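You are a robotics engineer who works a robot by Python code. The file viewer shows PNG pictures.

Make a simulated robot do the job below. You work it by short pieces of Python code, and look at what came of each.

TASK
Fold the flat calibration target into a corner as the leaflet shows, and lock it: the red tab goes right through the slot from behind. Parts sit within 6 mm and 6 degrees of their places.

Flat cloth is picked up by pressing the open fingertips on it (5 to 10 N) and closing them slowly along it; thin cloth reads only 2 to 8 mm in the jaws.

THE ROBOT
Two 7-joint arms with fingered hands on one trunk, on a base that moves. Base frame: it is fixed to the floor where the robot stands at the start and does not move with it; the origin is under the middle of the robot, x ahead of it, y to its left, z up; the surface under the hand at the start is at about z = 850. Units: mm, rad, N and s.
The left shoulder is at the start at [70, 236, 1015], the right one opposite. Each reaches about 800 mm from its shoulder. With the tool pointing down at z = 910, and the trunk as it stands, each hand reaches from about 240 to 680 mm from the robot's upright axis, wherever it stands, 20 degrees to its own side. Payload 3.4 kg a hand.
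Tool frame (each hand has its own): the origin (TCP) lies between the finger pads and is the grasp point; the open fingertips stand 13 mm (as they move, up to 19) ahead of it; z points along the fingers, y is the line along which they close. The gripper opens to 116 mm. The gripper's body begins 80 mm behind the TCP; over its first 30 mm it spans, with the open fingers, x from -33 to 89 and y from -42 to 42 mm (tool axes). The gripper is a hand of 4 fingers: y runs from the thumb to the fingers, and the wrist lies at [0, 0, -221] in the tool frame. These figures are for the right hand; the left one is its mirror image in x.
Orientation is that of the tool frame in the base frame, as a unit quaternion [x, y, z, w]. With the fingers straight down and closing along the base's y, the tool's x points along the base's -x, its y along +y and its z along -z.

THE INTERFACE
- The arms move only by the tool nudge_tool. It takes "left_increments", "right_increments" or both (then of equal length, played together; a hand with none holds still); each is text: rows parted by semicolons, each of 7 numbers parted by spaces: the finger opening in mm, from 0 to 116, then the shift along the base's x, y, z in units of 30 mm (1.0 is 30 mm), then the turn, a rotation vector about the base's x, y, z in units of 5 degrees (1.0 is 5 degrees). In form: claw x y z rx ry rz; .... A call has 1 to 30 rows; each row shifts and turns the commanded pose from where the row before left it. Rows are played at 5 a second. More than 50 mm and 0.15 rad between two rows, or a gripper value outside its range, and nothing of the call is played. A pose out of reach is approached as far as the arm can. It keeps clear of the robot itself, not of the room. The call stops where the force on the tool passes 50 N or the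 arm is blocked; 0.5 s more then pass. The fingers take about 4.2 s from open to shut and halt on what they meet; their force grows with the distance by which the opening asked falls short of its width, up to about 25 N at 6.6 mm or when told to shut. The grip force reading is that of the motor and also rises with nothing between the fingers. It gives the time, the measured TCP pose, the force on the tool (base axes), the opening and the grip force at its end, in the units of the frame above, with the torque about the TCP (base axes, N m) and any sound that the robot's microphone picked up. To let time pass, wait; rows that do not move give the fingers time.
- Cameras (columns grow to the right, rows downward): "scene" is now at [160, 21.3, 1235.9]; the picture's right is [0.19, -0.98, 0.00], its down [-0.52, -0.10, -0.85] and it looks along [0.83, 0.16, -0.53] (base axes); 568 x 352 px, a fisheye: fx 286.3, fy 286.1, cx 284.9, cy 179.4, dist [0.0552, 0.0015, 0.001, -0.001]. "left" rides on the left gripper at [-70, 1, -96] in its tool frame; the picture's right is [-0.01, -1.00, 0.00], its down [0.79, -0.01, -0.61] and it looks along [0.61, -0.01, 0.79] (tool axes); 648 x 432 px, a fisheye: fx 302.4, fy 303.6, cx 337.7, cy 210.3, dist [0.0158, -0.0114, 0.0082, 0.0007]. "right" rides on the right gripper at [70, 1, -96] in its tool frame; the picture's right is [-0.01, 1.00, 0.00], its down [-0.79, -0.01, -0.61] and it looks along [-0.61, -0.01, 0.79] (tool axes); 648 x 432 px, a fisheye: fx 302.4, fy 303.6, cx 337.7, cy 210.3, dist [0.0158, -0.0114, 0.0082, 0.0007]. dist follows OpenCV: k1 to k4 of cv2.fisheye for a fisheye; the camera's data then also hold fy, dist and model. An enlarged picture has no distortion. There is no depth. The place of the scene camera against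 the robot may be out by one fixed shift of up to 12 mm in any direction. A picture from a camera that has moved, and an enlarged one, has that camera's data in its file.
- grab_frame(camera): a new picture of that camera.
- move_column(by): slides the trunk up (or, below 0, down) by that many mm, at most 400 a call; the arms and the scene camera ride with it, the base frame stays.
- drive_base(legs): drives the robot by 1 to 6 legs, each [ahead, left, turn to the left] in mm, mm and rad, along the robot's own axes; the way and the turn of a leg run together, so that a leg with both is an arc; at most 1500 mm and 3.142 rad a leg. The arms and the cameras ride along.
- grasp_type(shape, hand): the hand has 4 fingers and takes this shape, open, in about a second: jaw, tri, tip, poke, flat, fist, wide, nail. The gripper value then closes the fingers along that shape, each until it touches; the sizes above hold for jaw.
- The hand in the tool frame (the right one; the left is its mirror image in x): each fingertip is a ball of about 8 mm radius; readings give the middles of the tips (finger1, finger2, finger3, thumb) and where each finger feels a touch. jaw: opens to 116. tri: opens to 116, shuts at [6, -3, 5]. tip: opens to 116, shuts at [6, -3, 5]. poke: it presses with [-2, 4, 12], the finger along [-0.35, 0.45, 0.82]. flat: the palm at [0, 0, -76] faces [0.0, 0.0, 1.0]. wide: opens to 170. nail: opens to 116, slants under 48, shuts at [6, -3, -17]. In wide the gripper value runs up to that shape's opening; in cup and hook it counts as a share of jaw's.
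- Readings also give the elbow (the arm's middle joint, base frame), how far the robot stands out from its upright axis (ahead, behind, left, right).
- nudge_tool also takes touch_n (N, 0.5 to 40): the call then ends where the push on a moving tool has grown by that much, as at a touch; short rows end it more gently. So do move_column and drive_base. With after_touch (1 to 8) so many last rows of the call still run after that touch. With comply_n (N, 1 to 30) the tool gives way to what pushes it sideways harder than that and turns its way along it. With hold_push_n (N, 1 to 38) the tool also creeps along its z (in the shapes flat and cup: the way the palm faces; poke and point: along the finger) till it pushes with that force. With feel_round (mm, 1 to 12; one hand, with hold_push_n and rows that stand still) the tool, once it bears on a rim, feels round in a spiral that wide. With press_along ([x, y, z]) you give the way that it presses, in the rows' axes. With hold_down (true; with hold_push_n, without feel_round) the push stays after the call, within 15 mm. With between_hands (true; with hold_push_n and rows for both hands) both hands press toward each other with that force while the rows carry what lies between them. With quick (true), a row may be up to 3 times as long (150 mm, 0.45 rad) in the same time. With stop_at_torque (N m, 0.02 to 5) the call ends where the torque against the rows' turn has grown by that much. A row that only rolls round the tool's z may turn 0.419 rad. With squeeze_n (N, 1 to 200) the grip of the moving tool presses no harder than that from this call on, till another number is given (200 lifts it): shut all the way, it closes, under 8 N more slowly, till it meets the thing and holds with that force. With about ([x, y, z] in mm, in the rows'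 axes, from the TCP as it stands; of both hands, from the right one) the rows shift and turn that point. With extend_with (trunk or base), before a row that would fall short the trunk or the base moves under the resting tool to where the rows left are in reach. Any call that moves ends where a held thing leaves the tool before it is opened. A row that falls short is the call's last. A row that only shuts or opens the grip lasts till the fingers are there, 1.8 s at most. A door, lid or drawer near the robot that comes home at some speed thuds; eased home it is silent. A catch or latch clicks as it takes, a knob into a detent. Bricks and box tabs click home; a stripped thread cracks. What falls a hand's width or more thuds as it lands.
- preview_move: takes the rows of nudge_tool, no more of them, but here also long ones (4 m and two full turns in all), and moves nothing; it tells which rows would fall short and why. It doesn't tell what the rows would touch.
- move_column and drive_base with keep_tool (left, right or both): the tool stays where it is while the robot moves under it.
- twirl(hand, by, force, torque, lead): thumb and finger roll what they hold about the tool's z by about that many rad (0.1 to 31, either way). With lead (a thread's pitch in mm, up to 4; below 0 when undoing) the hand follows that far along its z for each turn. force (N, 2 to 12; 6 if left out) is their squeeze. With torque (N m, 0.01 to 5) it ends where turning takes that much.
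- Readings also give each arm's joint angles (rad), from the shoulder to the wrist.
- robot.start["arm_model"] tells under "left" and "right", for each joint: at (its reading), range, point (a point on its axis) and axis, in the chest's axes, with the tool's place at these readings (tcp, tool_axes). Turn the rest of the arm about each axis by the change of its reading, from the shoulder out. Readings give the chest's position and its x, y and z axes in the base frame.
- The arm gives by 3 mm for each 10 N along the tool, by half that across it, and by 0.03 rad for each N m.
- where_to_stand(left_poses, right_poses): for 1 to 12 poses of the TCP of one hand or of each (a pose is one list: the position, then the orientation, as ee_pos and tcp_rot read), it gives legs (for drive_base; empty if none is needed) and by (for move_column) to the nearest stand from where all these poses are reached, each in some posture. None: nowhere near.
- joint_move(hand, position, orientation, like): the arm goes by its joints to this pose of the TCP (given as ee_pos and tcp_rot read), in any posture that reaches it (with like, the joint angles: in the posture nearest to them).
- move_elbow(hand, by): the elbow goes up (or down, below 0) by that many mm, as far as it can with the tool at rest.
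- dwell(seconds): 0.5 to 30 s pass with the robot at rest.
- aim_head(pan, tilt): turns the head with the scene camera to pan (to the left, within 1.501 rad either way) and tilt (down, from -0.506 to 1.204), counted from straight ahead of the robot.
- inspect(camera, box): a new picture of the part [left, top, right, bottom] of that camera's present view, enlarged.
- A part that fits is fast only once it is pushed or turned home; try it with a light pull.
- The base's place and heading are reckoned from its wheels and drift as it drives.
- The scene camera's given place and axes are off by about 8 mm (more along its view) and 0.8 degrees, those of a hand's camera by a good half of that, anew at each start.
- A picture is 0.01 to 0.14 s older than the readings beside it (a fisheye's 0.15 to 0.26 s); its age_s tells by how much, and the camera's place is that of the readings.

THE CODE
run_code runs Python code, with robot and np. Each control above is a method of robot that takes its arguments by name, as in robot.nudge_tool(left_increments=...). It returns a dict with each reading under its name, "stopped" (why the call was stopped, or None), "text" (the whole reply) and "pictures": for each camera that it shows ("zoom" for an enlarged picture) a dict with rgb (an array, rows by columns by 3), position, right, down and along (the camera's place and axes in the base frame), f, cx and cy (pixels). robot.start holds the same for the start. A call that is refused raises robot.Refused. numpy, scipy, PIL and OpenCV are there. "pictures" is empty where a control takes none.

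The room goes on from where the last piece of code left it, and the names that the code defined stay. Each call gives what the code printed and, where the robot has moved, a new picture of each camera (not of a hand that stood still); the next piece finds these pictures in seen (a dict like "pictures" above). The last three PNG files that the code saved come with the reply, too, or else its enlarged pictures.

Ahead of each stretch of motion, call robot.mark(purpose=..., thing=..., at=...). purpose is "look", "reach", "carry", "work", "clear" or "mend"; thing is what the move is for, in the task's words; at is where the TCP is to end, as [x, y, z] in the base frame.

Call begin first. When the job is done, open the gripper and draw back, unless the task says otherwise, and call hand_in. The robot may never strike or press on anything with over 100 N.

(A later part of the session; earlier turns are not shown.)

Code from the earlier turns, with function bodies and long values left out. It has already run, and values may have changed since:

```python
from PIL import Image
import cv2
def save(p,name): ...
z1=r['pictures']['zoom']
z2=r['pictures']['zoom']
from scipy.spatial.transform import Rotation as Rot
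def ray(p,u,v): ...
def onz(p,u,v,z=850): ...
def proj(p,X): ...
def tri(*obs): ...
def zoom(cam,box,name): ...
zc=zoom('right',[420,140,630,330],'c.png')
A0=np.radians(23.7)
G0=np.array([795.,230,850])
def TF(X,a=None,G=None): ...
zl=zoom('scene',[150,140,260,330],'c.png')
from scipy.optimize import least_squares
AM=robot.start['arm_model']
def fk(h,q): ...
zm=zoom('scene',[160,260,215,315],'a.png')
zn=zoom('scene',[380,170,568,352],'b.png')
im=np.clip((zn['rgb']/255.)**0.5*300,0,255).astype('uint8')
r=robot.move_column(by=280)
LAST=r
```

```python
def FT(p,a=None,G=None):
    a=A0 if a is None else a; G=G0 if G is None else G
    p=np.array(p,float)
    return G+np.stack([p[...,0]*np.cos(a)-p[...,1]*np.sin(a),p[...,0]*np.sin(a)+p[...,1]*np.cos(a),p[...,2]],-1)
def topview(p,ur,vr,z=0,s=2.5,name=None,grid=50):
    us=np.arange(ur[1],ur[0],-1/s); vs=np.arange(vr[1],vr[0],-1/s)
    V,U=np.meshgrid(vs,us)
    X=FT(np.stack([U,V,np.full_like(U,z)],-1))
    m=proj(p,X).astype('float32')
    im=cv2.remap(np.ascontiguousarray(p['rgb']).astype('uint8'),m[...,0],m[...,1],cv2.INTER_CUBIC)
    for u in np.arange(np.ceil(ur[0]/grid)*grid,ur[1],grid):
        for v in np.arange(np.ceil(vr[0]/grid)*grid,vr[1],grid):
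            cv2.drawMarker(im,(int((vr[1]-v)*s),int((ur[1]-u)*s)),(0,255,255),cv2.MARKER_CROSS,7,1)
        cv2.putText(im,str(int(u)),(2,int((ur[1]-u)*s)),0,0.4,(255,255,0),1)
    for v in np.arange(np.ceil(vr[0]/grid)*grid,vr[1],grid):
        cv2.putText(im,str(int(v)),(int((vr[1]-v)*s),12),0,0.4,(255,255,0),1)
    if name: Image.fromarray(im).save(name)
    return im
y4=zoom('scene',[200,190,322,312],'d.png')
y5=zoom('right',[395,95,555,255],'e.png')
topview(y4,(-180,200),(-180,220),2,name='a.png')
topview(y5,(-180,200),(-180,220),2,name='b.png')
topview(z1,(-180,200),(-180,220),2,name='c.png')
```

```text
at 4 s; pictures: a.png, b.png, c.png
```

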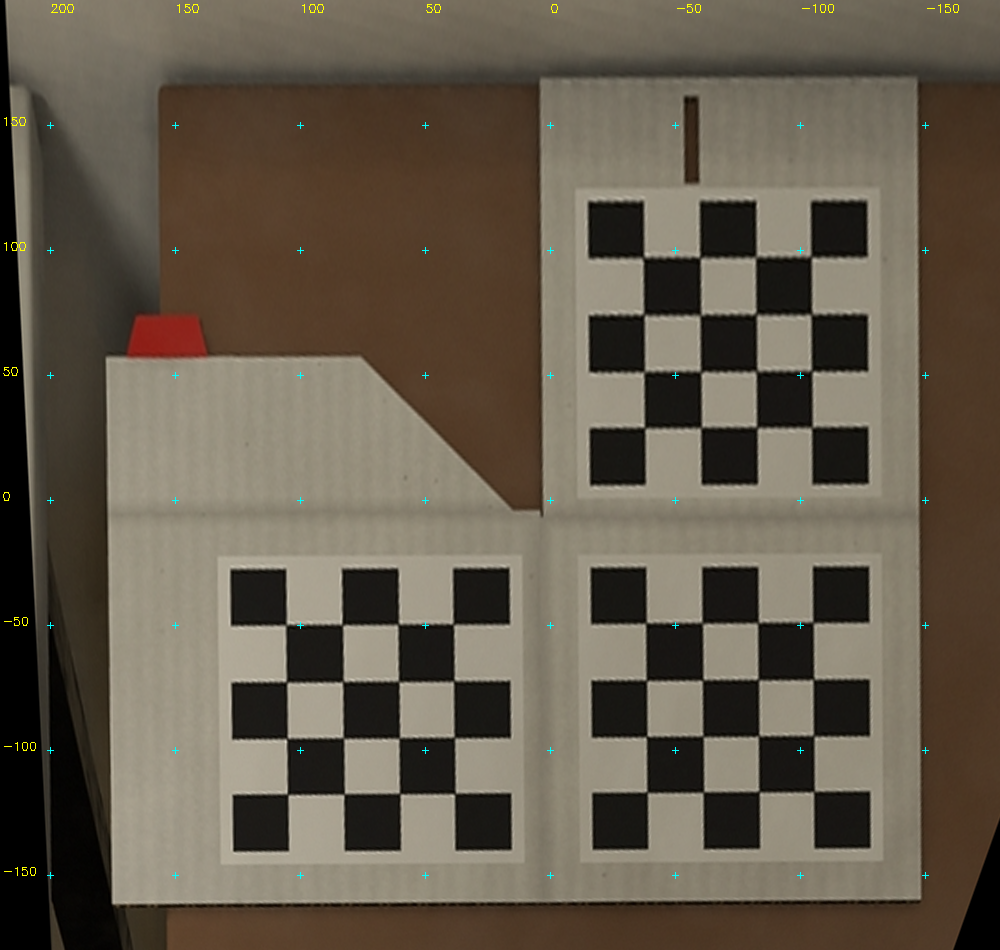

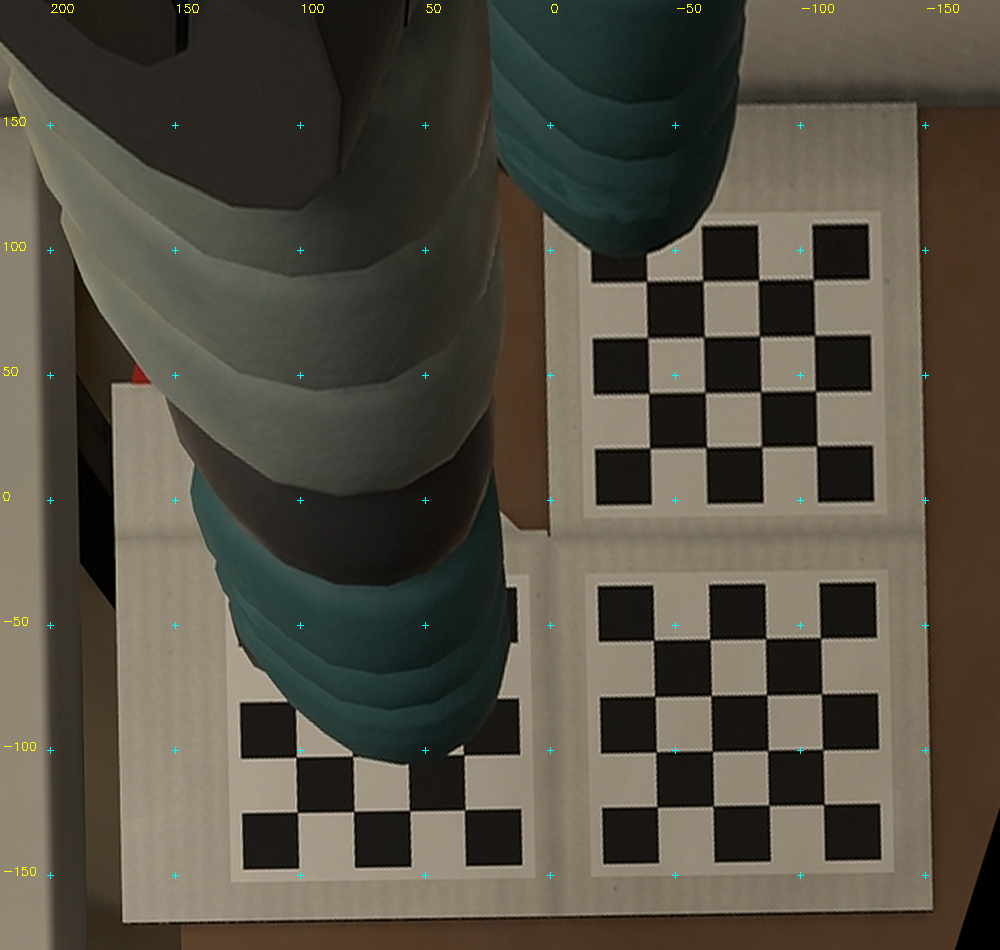

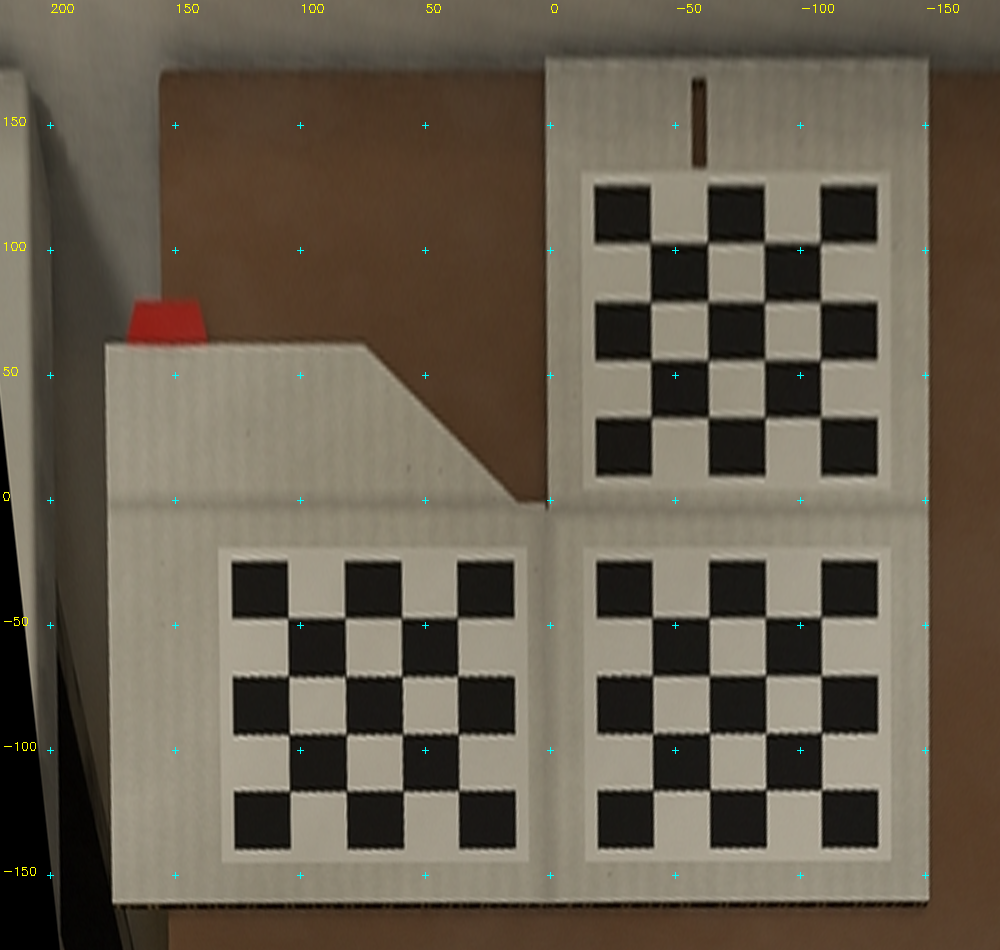

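```python
print('legs right',TF(onz(zn,165,392,0)),TF(onz(zn,322,468,0)))
def Rz(d): return Rot.from_euler('z',d,degrees=True).as_matrix()
def Rx(d): return Rot.from_euler('x',d,degrees=True).as_matrix()
def Ry(d): return Rot.from_euler('y',d,degrees=True).as_matrix()
RD=np.diag([-1.,1,-1])
def ik(h,p,R,q0,w=0.02):
    lo,hi=np.array(AM[h]['range']).T
    q0=np.clip(q0,lo+0.031,hi-0.031)
    def f(q):
        P,Q,_=fk(h,q)
        return np.r_[(P-p)/10,cv2.Rodrigues(Q@R.T)[0].ravel()*20,w*(q-q0)*10]
    s=least_squares(f,q0,bounds=(lo+0.03,hi-0.03),max_nfev=60)
    P,Q,pts=fk(h,s.x)
    return s.x,np.linalg.norm(P-p),np.degrees(np.linalg.norm(cv2.Rodrigues(Q@R.T)[0])),pts
def keyposes(Gf):
    Rr=RD.copy(); Rr=Ry(-30)@RD
    out={'right':[],'left':[]}
    c0=np.array([-12-100,-75,10.]); c1=np.array([Gf[0]+75,Gf[1]-100,10.])
    for k in np.linspace(0,1,4):
        R=Rz(90*k)@Rr; out['right'].append((c0+(c1-c0)*k-R@np.array([19,0,5]),R))
    R=Rx(-25)@RD
    for th,rad,w in [(-7,173,66),(45,155,40),(90,155,20),(120,155,20)]:
        tip=np.array([Gf[0]+75,Gf[1]+rad*np.cos(np.radians(th)),rad*np.sin(np.radians(th))])
        out['left'].append((tip-R@np.array([0,w/2+8,5]),R))
    R=Rz(90)@Rx(-25)@RD
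    for th,rad,w in [(-7,173,66),(45,155,40),(90,155,20)]:
        tip=np.array([Gf[0]-rad*np.cos(np.radians(th)),Gf[1]-50,rad*np.sin(np.radians(th))])
        out['left'].append((tip-R@np.array([0,w/2+8,5]),R))
    for yaw in (36,-11,90,0):
        R=Rz(yaw)@RD
        out['left'].append((np.array([Gf[0]+15,Gf[1]+60,160]),R))
    return out
for st,zc_ in [((-690,-60),1296),((-690,-60),1230)]:
    K=keyposes((-255,-5)); print(st,zc_)
    for h in K:
        q=np.array(LAST[h+'_joint angles'])
        for p,R in K[h]:
            pc=p-np.array([st[0]+5,st[1],zc_-850])
            q,e,ea,pts=ik(h,pc,R,q)
            print(h,pc,np.round(q,2).tolist(),round(e,1),round(ea,1),'elbow',pts[3]+[st[0],st[1],zc_-850])
```

```text
legs right [-344.8 -802.7 -850. ] [ -541.5 -1017.4  -850. ]
(-690, -60) 1296
right [ 587.   -15.  -422.2] [1.26, 0.12, -1.91, 1.12, -2.28, 0.94, 2.97] 0.0 0.0 elbow [-363.7 -301.2  354.3]
right [ 562.4  -18.  -422.2] [1.34, 0.3, -2.0, 1.33, -2.17, 0.65, 2.49] 0.0 0.0 elbow [-364.  -353.5  372.8]
right [ 534.6  -22.9 -422.2] [1.27, 0.44, -1.89, 1.35, -1.72, 0.56, 1.5] 0.0 0.0 elbow [-377.4 -387.9  362.1]
right [ 505.   -31.  -422.2] [1.15, 0.46, -1.69, 1.24, -1.38, 0.82, 0.59] 0.0 0.0 elbow [-388.2 -392.4  339.5]
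left [ 505.   191.7 -445.2] [1.54, 0.57, -2.44, 1.23, -0.54, 0.63, -1.59] 0.0 0.0 elbow [-382.9  306.8  418.5]
left [ 505.   141.3 -320. ] [1.94, 0.55, -2.53, 1.54, -0.56, 0.67, -1.32] 0.0 0.0 elbow [-388.9  303.5  513.2]
left [ 505.    40.8 -278.9] [2.01, 0.31, -2.47, 1.53, -0.5, 0.65, -1.11] 0.0 0.0 elbow [-372.9  241.8  539.8]
left [ 505.   -36.7 -299.6] [1.91, 0.09, -2.42, 1.37, -0.47, 0.61, -1.01] 0.0 0.0 elbow [-357.7  180.2  518.8]
left [ 293.3    5.  -445.2] [1.15, 0.19, -2.14, 2.0, -2.64, 1.45, 2.15] 0.1 0.0 elbow [-379.2  202.2  321.9]
left [ 343.7    5.  -320. ] [1.39, 0.31, -1.86, 2.18, -2.32, 1.56, 1.97] 0.0 0.0 elbow [-359.8  232.2  390.2]
left [ 444.2    5.  -278.9] [1.48, 0.36, -1.74, 1.94, -2.16, 1.44, 1.66] 0.0 0.0 elbow [-358.3  245.1  418.5]
left [ 445  115 -286] [1.46, 0.66, -1.64, 1.81, -1.69, 1.46, 0.22] 0.0 0.0 elbow [-390.8  320.3  418.2]
left [ 445  115 -286] [1.47, 0.66, -1.66, 1.81, -1.68, 1.45, -0.6] 0.0 0.0 elbow [-390.2  320.   422.1]
left [ 445  115 -286] [1.42, 0.66, -1.6, 1.81, -1.71, 1.49, 1.16] 0.0 0.0 elbow [-391.9  320.6  411.1]
left [ 445  115 -286] [1.46, 0.66, -1.64, 1.81, -1.69, 1.46, -0.41] 0.0 0.0 elbow [-390.6  320.2  419.2]
(-690, -60) 1230
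right [ 587.   -15.  -356.2] [1.41, 0.19, -1.88, 1.31, -2.2, 1.04, 2.97] 0.0 0.0 elbow [-354.1 -321.3  327.5]
right [ 562.4  -18.  -356.2] [1.46, 0.39, -1.94, 1.5, -2.09, 0.77, 2.46] 0.0 0.0 elbow [-362.2 -374.5  340.2]
right [ 534.6  -22.9 -356.2] [1.39, 0.52, -1.85, 1.52, -1.71, 0.68, 1.57] 0.0 0.0 elbow [-376.8 -408.1  328.8]
right [ 505.   -31.  -356.2] [1.28, 0.54, -1.68, 1.41, -1.38, 0.9, 0.72] 0.0 0.0 elbow [-384.9 -413.2  306.7]
left [ 505.   191.7 -379.2] [1.76, 0.63, -2.51, 1.42, -0.58, 0.67, -1.48] 0.0 0.0 elbow [-391.9  323.   402.9]
left [ 505.   141.3 -254. ] [2.11, 0.59, -2.52, 1.61, -0.56, 0.78, -1.24] 0.0 0.0 elbow [-407.7  313.3  482.1]
left [ 505.    40.8 -212.9] [2.15, 0.35, -2.42, 1.57, -0.49, 0.77, -1.05] 0.0 0.0 elbow [-390.6  252.   506.1]
left [ 505.   -36.7 -233.6] [2.05, 0.13, -2.37, 1.43, -0.47, 0.72, -0.95] 0.0 0.0 elbow [-371.1  191.6  489.8]
left [ 293.3    5.  -379.2] [1.39, 0.15, -2.11, 2.17, -2.42, 1.48, 2.24] 0.1 0.0 elbow [-355.8  192.8  317.6]
left [ 343.7    5.  -254. ] [1.61, 0.31, -1.79, 2.26, -2.07, 1.56, 2.0] 0.0 0.0 elbow [-353.7  231.3  386.4]
left [ 444.2    5.  -212.9] [1.67, 0.37, -1.7, 1.98, -1.96, 1.47, 1.65] 0.0 0.0 elbow [-358.5  247.1  404.4]
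left [ 445  115 -220] [1.59, 0.67, -1.6, 1.84, -1.55, 1.55, 0.22] 0.0 0.0 elbow [-390.7  322.8  385.8]
left [ 445  115 -220] [1.59, 0.67, -1.59, 1.84, -1.56, 1.56, -0.6] 0.0 0.0 elbow [-390.7  322.8  385.2]
left [ 445  115 -220] [1.6, 0.67, -1.6, 1.84, -1.55, 1.55, 1.17] 0.0 0.0 elbow [-390.8  322.8  386.8]
left [ 445  115 -220] [1.59, 0.67, -1.6, 1.84, -1.55, 1.56, -0.4] 0.0 0.0 elbow [-390.7  322.8  385.7]
at 4 s; pictures: none, as the robot has not moved
```

```python
goal=FT([-690,-60,0])[:2]; x0,y0,h0=LAST['robot x, y, heading']; th=np.radians(24.5)-h0
V=np.array([[np.sin(th),-(1-np.cos(th))],[1-np.cos(th),np.sin(th)]])/th
al=np.linalg.solve(V,goal-[x0,y0]); print(goal,al,th)
at=np.r_[goal,0]+Rz(24.5)@np.array([484,-115,1361])
robot.mark(purpose="reach",thing="calibration target",at=at.tolist())
r=robot.drive_base(legs=[[float(al[0]),float(al[1]),float(th)]]); print(r['stopped'])
r=robot.aim_head(pan=0.1,tilt=1.0); print(r['text']); LAST=r
```

```text
[ 187.3 -102.3] [ 164.3 -143.7] 0.4286056667386107
None
t: 7.9
left_ee_pos: [478.5, 393.9, 1440.4]
left_tcp_rot: [-0.222, 0.975, 0.0, 0.0]
left_force: [-0.1, 0.8, 1.2]
left_torque: [-0.02, -0.02, 0.01]
left_grip_width: 115.9
left_grip_force: 0.1
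left_shape: jaw
left_fingertips: [[-18.8, 66.4, 5.1], [19.2, 65.5, 5.2], [19.5, -65.8, 5.0], [-19.3, -66.3, 4.7]]
left_joint angles: [2.697, 0.443, -2.543, 0.862, -0.668, 2.011, -1.45]
left_elbow: [227.5, 292.4, 1512.7]
right_ee_pos: [677.7, 4.0, 1360.8]
right_tcp_rot: [-0.221, 0.975, -0.001, -0.001]
right_force: [0.3, 0.4, 0.6]
right_torque: [0.02, -0.01, 0.01]
right_grip_width: 116.0
right_grip_force: 0.0
right_shape: jaw
right_fingertips: [[18.7, 66.0, 5.6], [-18.4, 66.1, 5.0], [-18.4, -65.0, 6.0], [19.4, -65.3, 4.7]]
right_joint angles: [2.162, 0.372, -1.527, 1.161, -1.138, 2.011, 2.47]
right_elbow: [589.5, -253.0, 1442.6]
trunk travel left (down, up): [-802.0, 138.0]
robot x, y, heading: [192.8, -101.2, 0.442]
stands out: [566.0, 263.0, 411.0, 374.0]
chest position: [195.7, -99.4, 1294.6]
chest axes: [[0.9024, 0.431, -0.0027], [-0.431, 0.9024, -0.0005], [0.0022, 0.0016, 1.0]]
head pan, tilt: [0.101, 0.998]
at 8 s; pictures: scene, right, left
```

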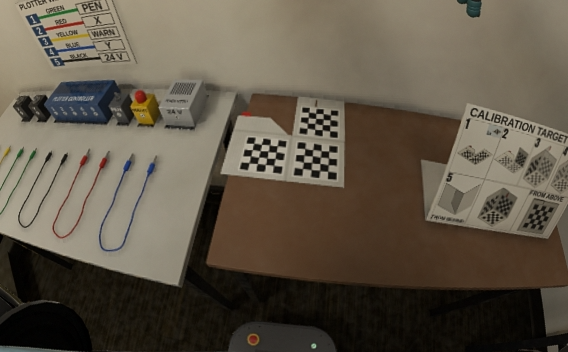

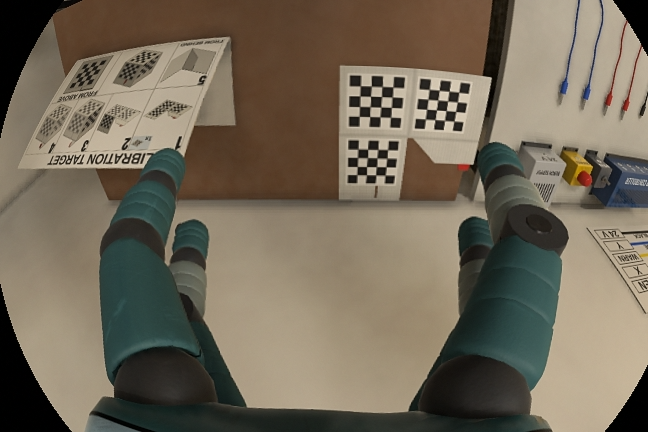

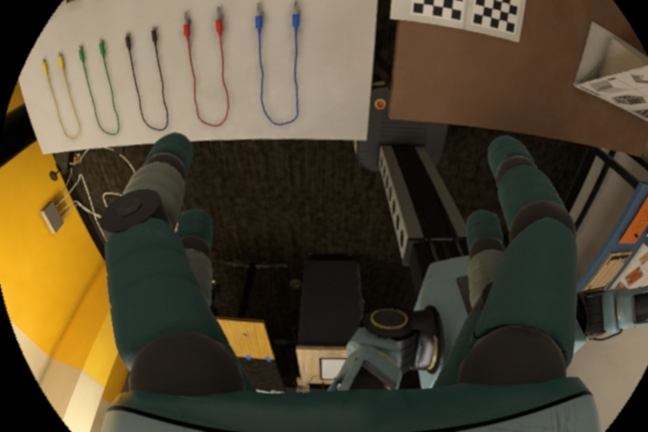

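```python
S2=seen
A0=np.radians(25.0)
w1=zoom('scene',[205,70,355,220],'d.png')
w2=zoom('right',[330,45,505,220],'e.png')
w3=zoom('left',[350,0,535,150],'f.png')
w4=zoom('scene',[170,170,300,300],'g.png')
topview(w1,(-180,200),(-180,220),2,name='a.png')
topview(w2,(-180,200),(-180,220),2,name='b.png')
i1=topview(w3,(-500,-100),(-180,240),0,s=1.8); i2=topview(w4,(-500,-100),(-50,240),0,s=1.8)
Image.fromarray(np.hstack([i1,i2])).save('c.png')
```

```text
at 8 s; pictures: a.png, b.png, c.png
```

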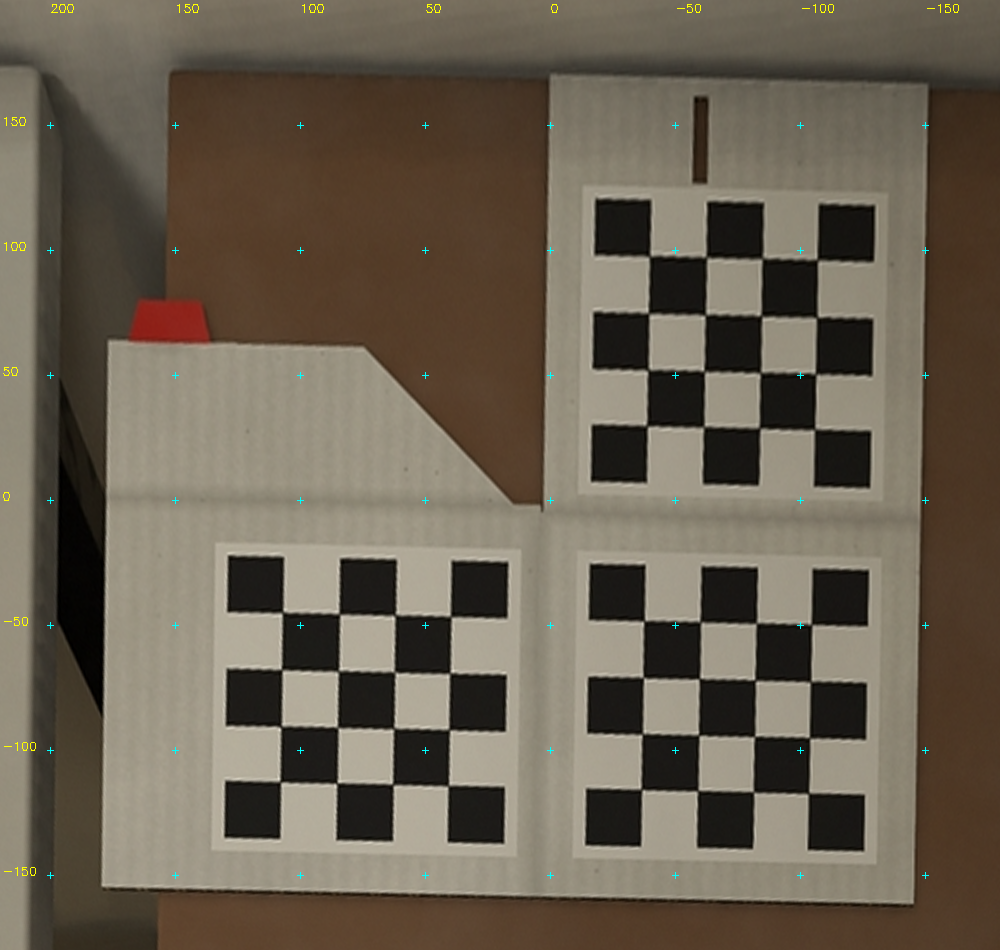

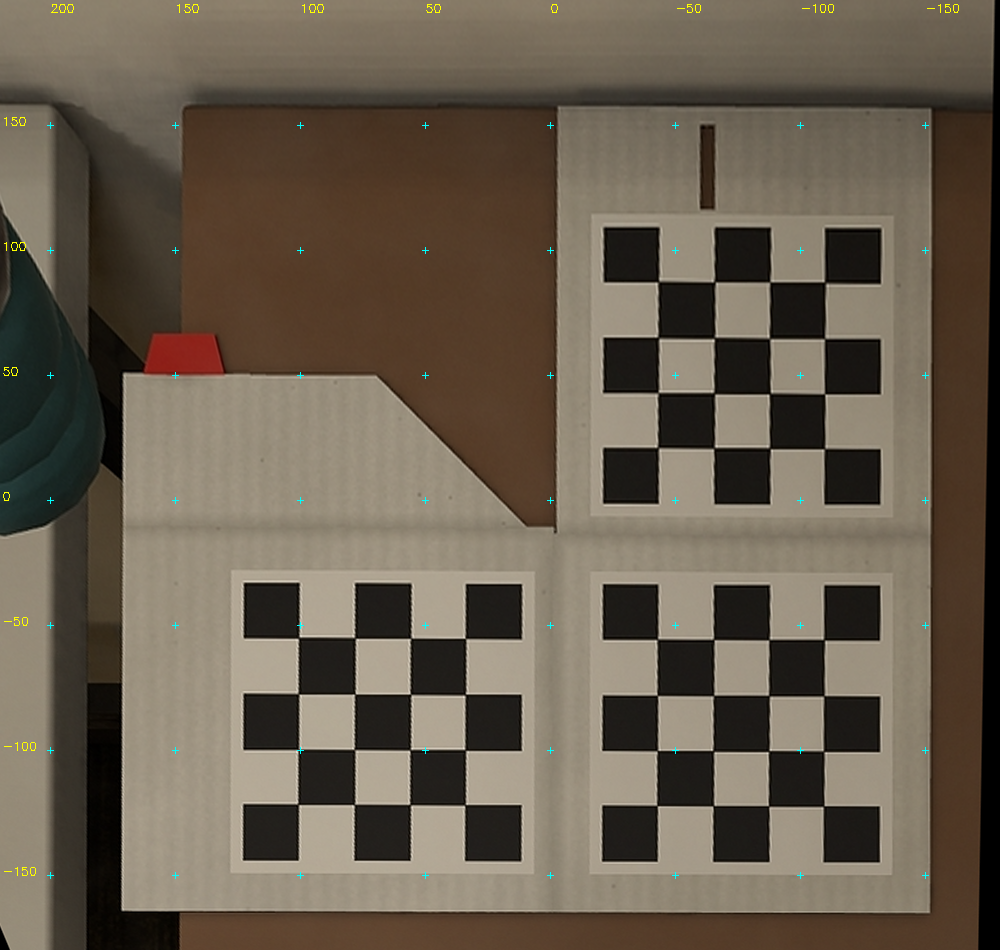

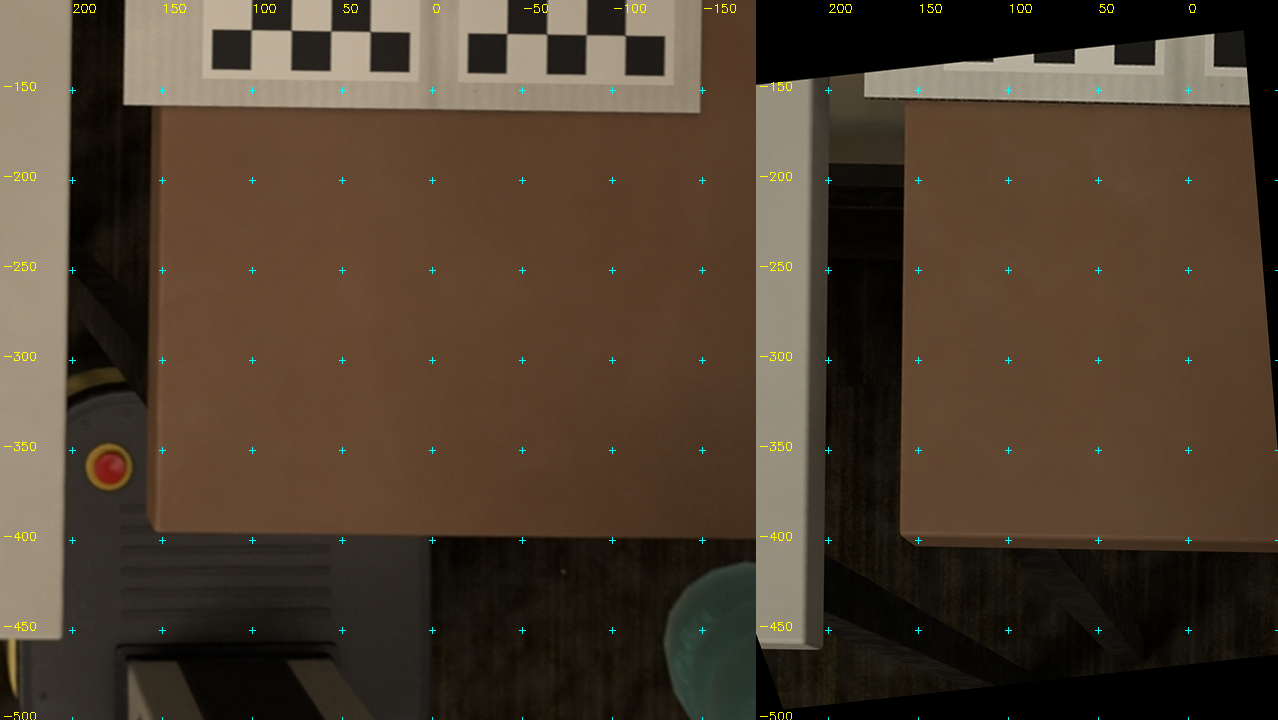

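```python
G0=FT([-11,0,0]); A0=np.radians(24.6)
def RT(): return Rz(np.degrees(A0))
def pose(h,r=None):
    r=r or LAST
    return TF(r[h+'_ee_pos']), RT().T@Rot.from_quat(r[h+'_tcp_rot']).as_matrix()
def tips(h,r=None):
    r=r or LAST; p,R=pose(h,r); return p+np.array(r[h+'_fingertips'])@R.T
def rows(start,seq):
    p,R=start; out=[]
    for P,Q,w in seq:
        d=RT()@(np.array(P)-p)/30; rv=RT()@Rot.from_matrix(Q@R.T).as_rotvec(degrees=True)/5
        out.append(' '.join(['%.2f'%w]+['%.5f'%x for x in np.r_[d,rv]])); p,R=np.array(P),Q
    return '; '.join(out)
def ease(n):
    k=np.arange(1,n+1)/n; return 0.5-0.5*np.cos(np.pi*k)
def slerp(R0,R1,k): return Rot.from_rotvec(Rot.from_matrix(R1@R0.T).as_rotvec()*k).as_matrix()@R0
def line(start,P,Q,w0,w1,n,via=None,lin=False):
    p,R=start; P=np.array(P,float); out=[]
    for k in (np.arange(1,n+1)/n if lin else ease(n)):
        x=p+(P-p)*k if via is None else (1-k)**2*p+2*k*(1-k)*np.array(via,float)+k*k*P
        out.append((x,slerp(R,Q,k),w0+(w1-w0)*k))
    return out
def show(r=None):
    r=r or LAST
    print('t',r['t'],'stopped:',r['stopped'])
    for l in r['text'].split('\n'):
        if not l.startswith(('t:','left_ee','right_ee','left_tcp','right_tcp','left_force:','right_force:','left_torque','right_torque','left_grip','right_grip','left_shape','right_shape','left_fingertips','right_fingertips','left_joint','right_joint','left_elbow','right_elbow','trunk travel','stands out','chest axes','head pan')): print('  ',l)
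    for h in ('left','right'):
        p,R=pose(h,r)
        print(h,'p',p,'z',np.round(R[:,2],3).tolist(),'y',np.round(R[:,1],3).tolist(),'F',RT().T@np.array(r[h+'_force']),'w',r[h+'_grip_width'],'gf',r[h+'_grip_force'],'q',np.round(r[h+'_joint angles'],2).tolist(),'elbow',TF(r[h+'_elbow']))
        print('    tips',np.round(tips(h,r),1).tolist())
def act(**kw):
    global LAST
    r=robot.nudge_tool(**kw); LAST=r; show(r); return r
RR0=Ry(-30)@RD
pr=np.array([-95,-77,45.])-RR0@np.array([19,0,5])
seqR=line(pose('right'),pr,RR0,116,108,18,via=[-130,-80,300])
RL0=Rx(-25)@RD
pl=np.array([-172,185,130.])-RL0@np.array([0,43,5])
seqL=line(pose('left'),pl,RL0,116,70,18)
print(pr,pl,RL0[:,2])
print(robot.preview_move(right_increments=rows(pose('right'),seqR),left_increments=rows(pose('left'),seqL))['text'])
def drag(k):
    psi=90*k**1.15
    c=np.array([-75-97*k**0.9,-75-2*k-24*np.sin(np.pi*k**0.8),10])
    R=Rz(psi)@RR0
    return c+Rz(psi)@np.array([-20,-2,0])-R@np.array([19,0,5]),R,c,psi
seq=[(pr,RR0,108)]+[(drag(k)[0],drag(k)[1],108) for k in np.linspace(0,1,12)]
print(robot.preview_move(right_increments=rows(pose('right'),seq))['text'])
OUT=np.array([[-150,-150],[-150,172],[62,172],[78,161],[78,135],[172,0],[172,-150]])
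for k in np.linspace(0,1,11):
    _,_,c,psi=drag(k); X=c[:2]+(OUT+75)@Rz(psi)[:2,:2].T; print(round(psi),c,X.max(0),X.min(0))
```

```text
[-81.  -77.   58.8] [-172.   148.1  152.7] [ 0.  -0.4 -0.9]
every row is in reach
left fingertips at the last pose, as now bent (base frame): [[559.0, 348.0, 971.0], [525.0, 332.0, 971.0], [574.0, 223.0, 1027.0], [609.0, 239.0, 1027.0]]
right fingertips at the last pose, as now bent (base frame): [[702.0, 175.0, 896.0], [732.0, 188.0, 915.0], [787.0, 68.0, 915.0], [757.0, 54.0, 896.0]]
every row is in reach
right fingertips at the last pose, as now bent (base frame): [[610.0, 37.0, 861.0], [596.0, 67.0, 880.0], [716.0, 122.0, 880.0], [730.0, 92.0, 861.0]]
0 [-75. -75.  10.] [172. 172.] [-150. -150.]
6 [-87.2 -86.7  10. ] [166.6 174. ] [-189.2 -169.5]
14 [-97.8 -93.7  10. ] [160.1 179.3] [-230.9 -184.7]
23 [-107.8  -98.    10. ] [149.1 182.7] [-271.8 -196. ]
31 [-117.5  -99.8   10. ] [132.4 182.5] [-310.2 -202.8]
41 [-127.   -99.3   10. ] [109.4 179.4] [-344.6 -205.1]
50 [-136.3  -97.1   10. ] [ 79.9 171.8] [-373.7 -202.7]
60 [-145.4  -93.3   10. ] [ 44.  157.9] [-396.5 -195.9]
70 [-154.4  -88.4   10. ] [  1.9 169.3] [-412.  -184.8]
80 [-163.2  -82.8   10. ] [-45.4 173.6] [-419.6 -170. ]
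90 [-172.  -77.   10.] [-97. 170.] [-419. -152.]
at 8 s; pictures: scene
```

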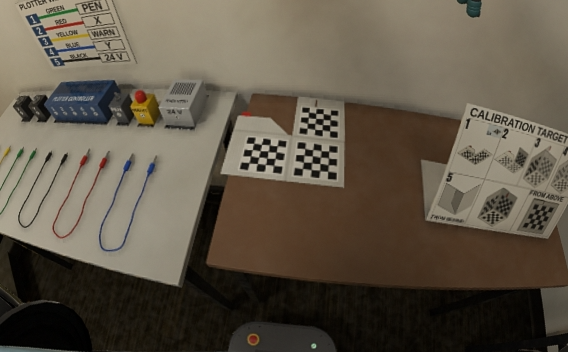

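```python
robot.mark(purpose="reach",thing="calibration target",at=FT(pr).tolist())
r=act(right_increments=rows(pose('right'),seqR),left_increments=rows(pose('left'),seqL))
```

```text
t 12.9 stopped: None
   left joints allow a turn about the tool's z of: [1.92, -4.363]
   right joints allow a turn about the tool's z of: [0.524, -6.283]
   robot x, y, heading: [192.8, -101.2, 0.442]
   chest position: [198.0, -98.3, 1295.4]
left p [-173.2  146.   154.4] z [-0.002, -0.423, -0.906] y [-0.002, 0.906, -0.423] F [-0.7 -0.3  0. ] w 71.5 gf 0.1 q [1.82, 0.87, -2.18, 1.61, -0.97, 0.93, -1.16] elbow [-416.5  385.   477. ]
    tips [[-154.5, 182.8, 132.4], [-192.2, 182.8, 132.0], [-192.0, 105.5, 168.5], [-154.2, 103.7, 168.5]]
right p [-82.2 -75.3  60.9] z [0.502, -0.002, -0.865] y [0.004, 1.0, 0.0] F [0.2 0.  0.3] w 107.5 gf 0.0 q [1.39, 0.22, -1.94, 1.31, -2.23, 0.99, 3.02] elbow [-334.8 -315.8  388.3]
    tips [[-96.7, -12.8, 47.2], [-63.2, -12.3, 66.4], [-63.5, -139.0, 66.0], [-96.9, -136.3, 47.1]]
at 13 s; pictures: scene, right, left
```

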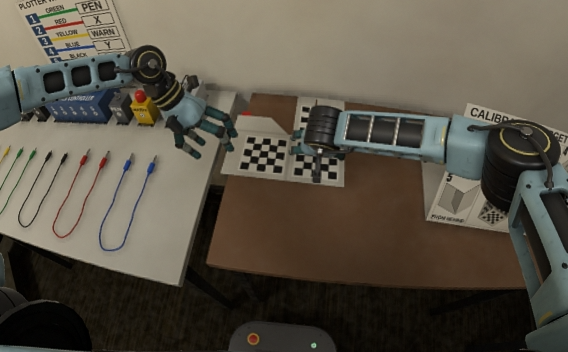

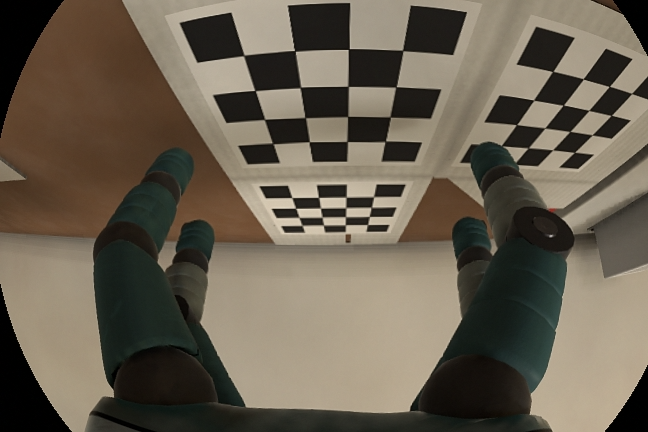

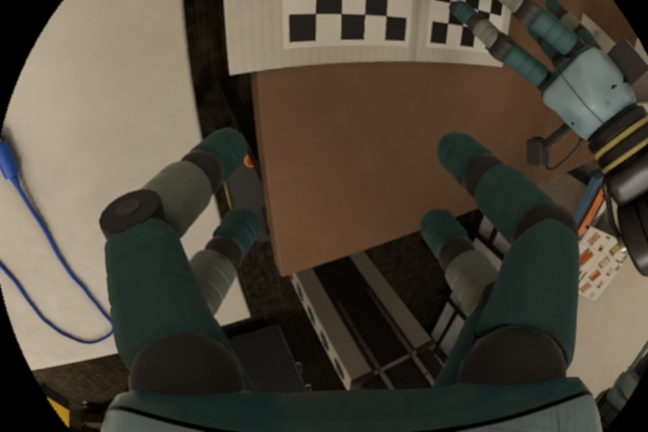

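```python
S3=seen; L3=LAST
def overlay(p,pts=(),lines=(),name='a.png',sc=1.0,balls=()):
    im=np.ascontiguousarray(p['rgb']).astype('uint8')
    im=cv2.resize(im,None,fx=sc,fy=sc,interpolation=cv2.INTER_CUBIC)
    P=lambda X:((proj(p,FT(X))+0.5)*sc-0.5)
    for X in pts:
        u=P(X)
        if np.all(np.abs(u)<5000): cv2.drawMarker(im,tuple(int(round(a)) for a in u),(0,255,0),cv2.MARKER_CROSS,9,1)
    for X in balls:
        d=np.array(X)-TF(p['position']); d/=np.linalg.norm(d); a=np.cross(d,[0.3,0.2,1]); a/=np.linalg.norm(a); b=np.cross(d,a)
        c=np.array([X+8*(a*np.cos(t)+b*np.sin(t)) for t in np.linspace(0,2*np.pi,30)])
        cv2.polylines(im,[np.round(P(c)).astype('int32')],True,(255,255,0),1)
    for L in lines:
        L=np.array(L,float); c=np.vstack([np.linspace(L[i],L[i+1],15) for i in range(len(L)-1)])
        c=c[(FT(c)-p['position'])@p['along']>5]
        if len(c)>1: cv2.polylines(im,[np.round(P(c)).astype('int32')],False,(0,255,255),1)
    Image.fromarray(im).save(name)
overlay(S3['right'],balls=tips('right'),name='a.png',sc=1.6,lines=[[[-150,-150,2],[-150,0,2],[172,0,2],[172,-150,2],[-150,-150,2]]])
v1=zoom('left',[430,0,648,200],'d.png')
overlay(v1,balls=tips('right'),pts=[TF(S3['right']['position'])],name='b.png',sc=1.5)
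topview(S3['right'],(-180,100),(-180,120),2,name='c.png')
print(TF(S3['right']['position']),TF(S3['left']['position']),TF(S3['scene']['position']))
```

```text
[-190.3  -74.8  108.8] [-104.3  188.7  241.2] [-537.   -39.4  623.9]
at 13 s; pictures: d.png, b.png, c.png
```

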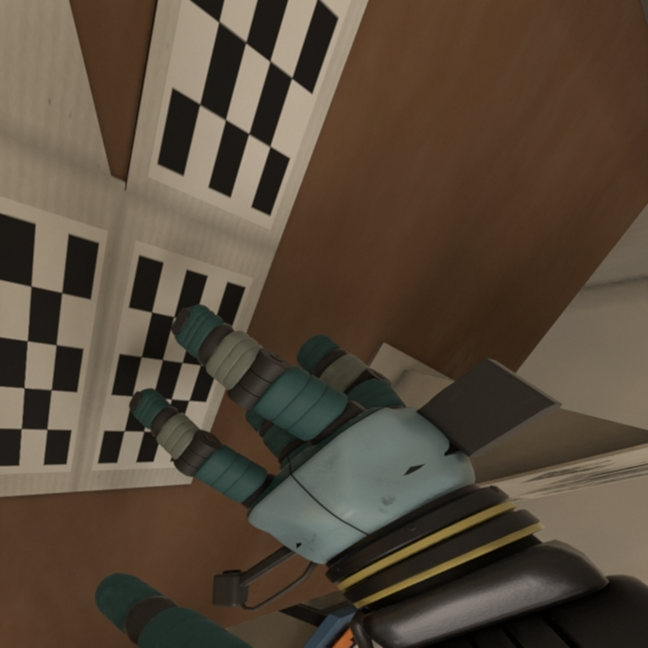

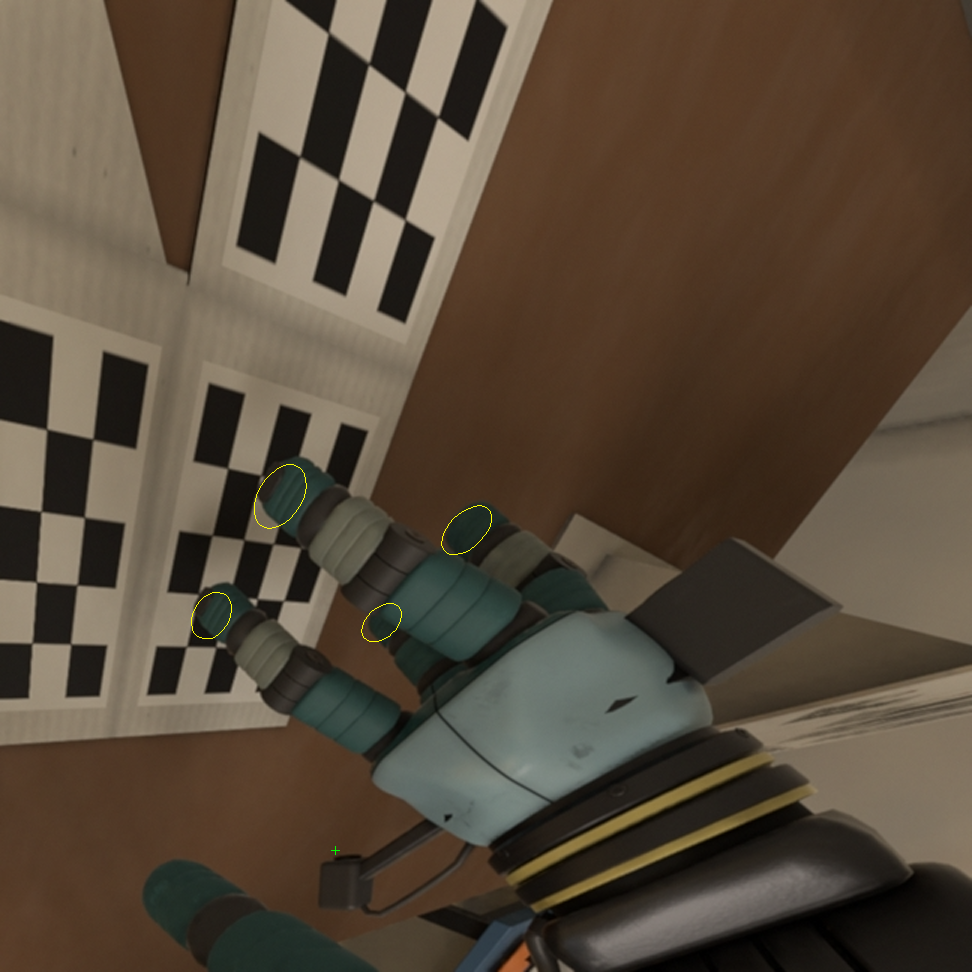

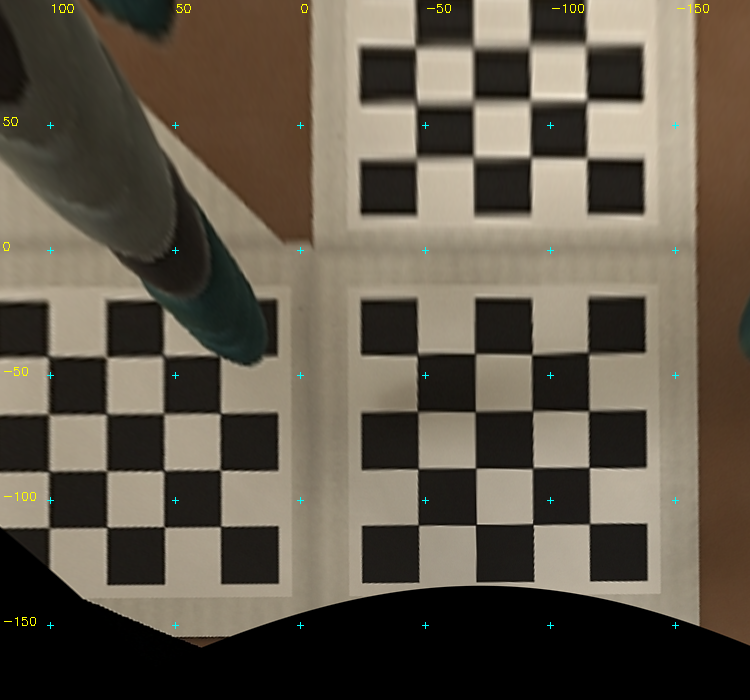

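```python
SQ=22.2
def find_corners(p,O,E1,E2,search=16,s=3,thr=0.85):
    # checker with corner O (table frame), axes E1,E2
    m=search+6; g=np.arange(-m,5*SQ+m,1/s); B,A=np.meshgrid(g,g)
    X=FT(np.array(O)+A[...,None]*np.array(E1)+B[...,None]*np.array(E2))
    mp=proj(p,X).astype('float32'); mp[(X-p['position'])@p['along']<=1]=-10
    gray=cv2.cvtColor(np.ascontiguousarray(p['rgb']).astype('uint8'),cv2.COLOR_RGB2GRAY)
    im=cv2.remap(gray,mp[...,0],mp[...,1],cv2.INTER_CUBIC,borderValue=90)
    gt=np.arange(-4,5*SQ+4,1/s); Bt,At=np.meshgrid(gt,gt)
    T=np.where((At>=0)&(Bt>=0)&(At<5*SQ)&(Bt<5*SQ)&((At//SQ+Bt//SQ)%2==0),0,255).astype('uint8')
    res=cv2.matchTemplate(im,T,cv2.TM_CCOEFF_NORMED); _,sc,_,loc=cv2.minMaxLoc(res)
    out=[]; h=6*s; yy,xx=np.mgrid[-h:h+1,-h:h+1]; K=np.sign(xx*yy).astype('float32')
    for i in range(1,5):
        for j in range(1,5):
            c=np.array([[[loc[0]+(4+j*SQ)*s,loc[1]+(4+i*SQ)*s]]],'float32')
            c=cv2.cornerSubPix(cv2.GaussianBlur(im,(0,0),1.5),c,(6*s,6*s),(-1,-1),(3,40,0.01))[0,0]
            pt=cv2.getRectSubPix(im,(2*h+1,2*h+1),(float(c[0]),float(c[1]))).astype('float32')
            if pt.std()<4: continue
            cc=np.corrcoef(pt.ravel(),K.ravel())[0,1]*(-1 if (i+j)%2==0 else 1)
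            if cc>thr:
                u=proj(p,FT(np.array(O)+(c[1]/s-m)*np.array(E1)+(c[0]/s-m)*np.array(E2)))
                out.append((i,j,u))
    return out
PAN={'base':(-130.5,-130.5),'slot':(11.5,-130.5),'wall':(-130.5,13.5)}
w5=zoom('scene',[150,70,350,220],'d.png')
views=[('scene',z1,0),('scene',y4,0),('right',y5,0),('right',zc,0),('scene',w1,1),('right',w2,1),('left',w3,1),('right',S3['right'],1),('left',v1,1),('left',S3['left'],1),('scene',w5,1)]
OBS=[]
for cam,p,ep in views:
    n=[]
    for k,(a,b) in PAN.items():
        cs=find_corners(p,[a,b,2],[1,0,0],[0,1,0]); n.append(len(cs))
        if cs: OBS.append((cam,p,ep,k,np.array([[i,j] for i,j,u in cs]),np.array([u for i,j,u in cs])))
    print(cam,ep,n)
overlay(S3['right'],balls=tips('right'),name='a.png',sc=1.6)
overlay(S3['left'],balls=tips('left'),name='b.png',sc=1.6)
w6=zoom('scene',[160,85,255,180],'d.png')
overlay(w6,balls=tips('left'),name='c.png',sc=1.6)
import os; os.remove('d.png')
```

```text
scene 0 [16, 16, 16]
scene 0 [16, 16, 16]
right 0 [16, 16, 5]
right 0 [0, 0, 7]
scene 1 [16, 16, 16]
right 1 [16, 16, 16]
left 1 [16, 0, 16]
right 1 [16, 16, 15]
left 1 [6, 7, 8]
left 1 [2, 0, 4]
scene 1 [6, 0, 16]
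at 13 s; pictures: a.png, b.png, c.png
```

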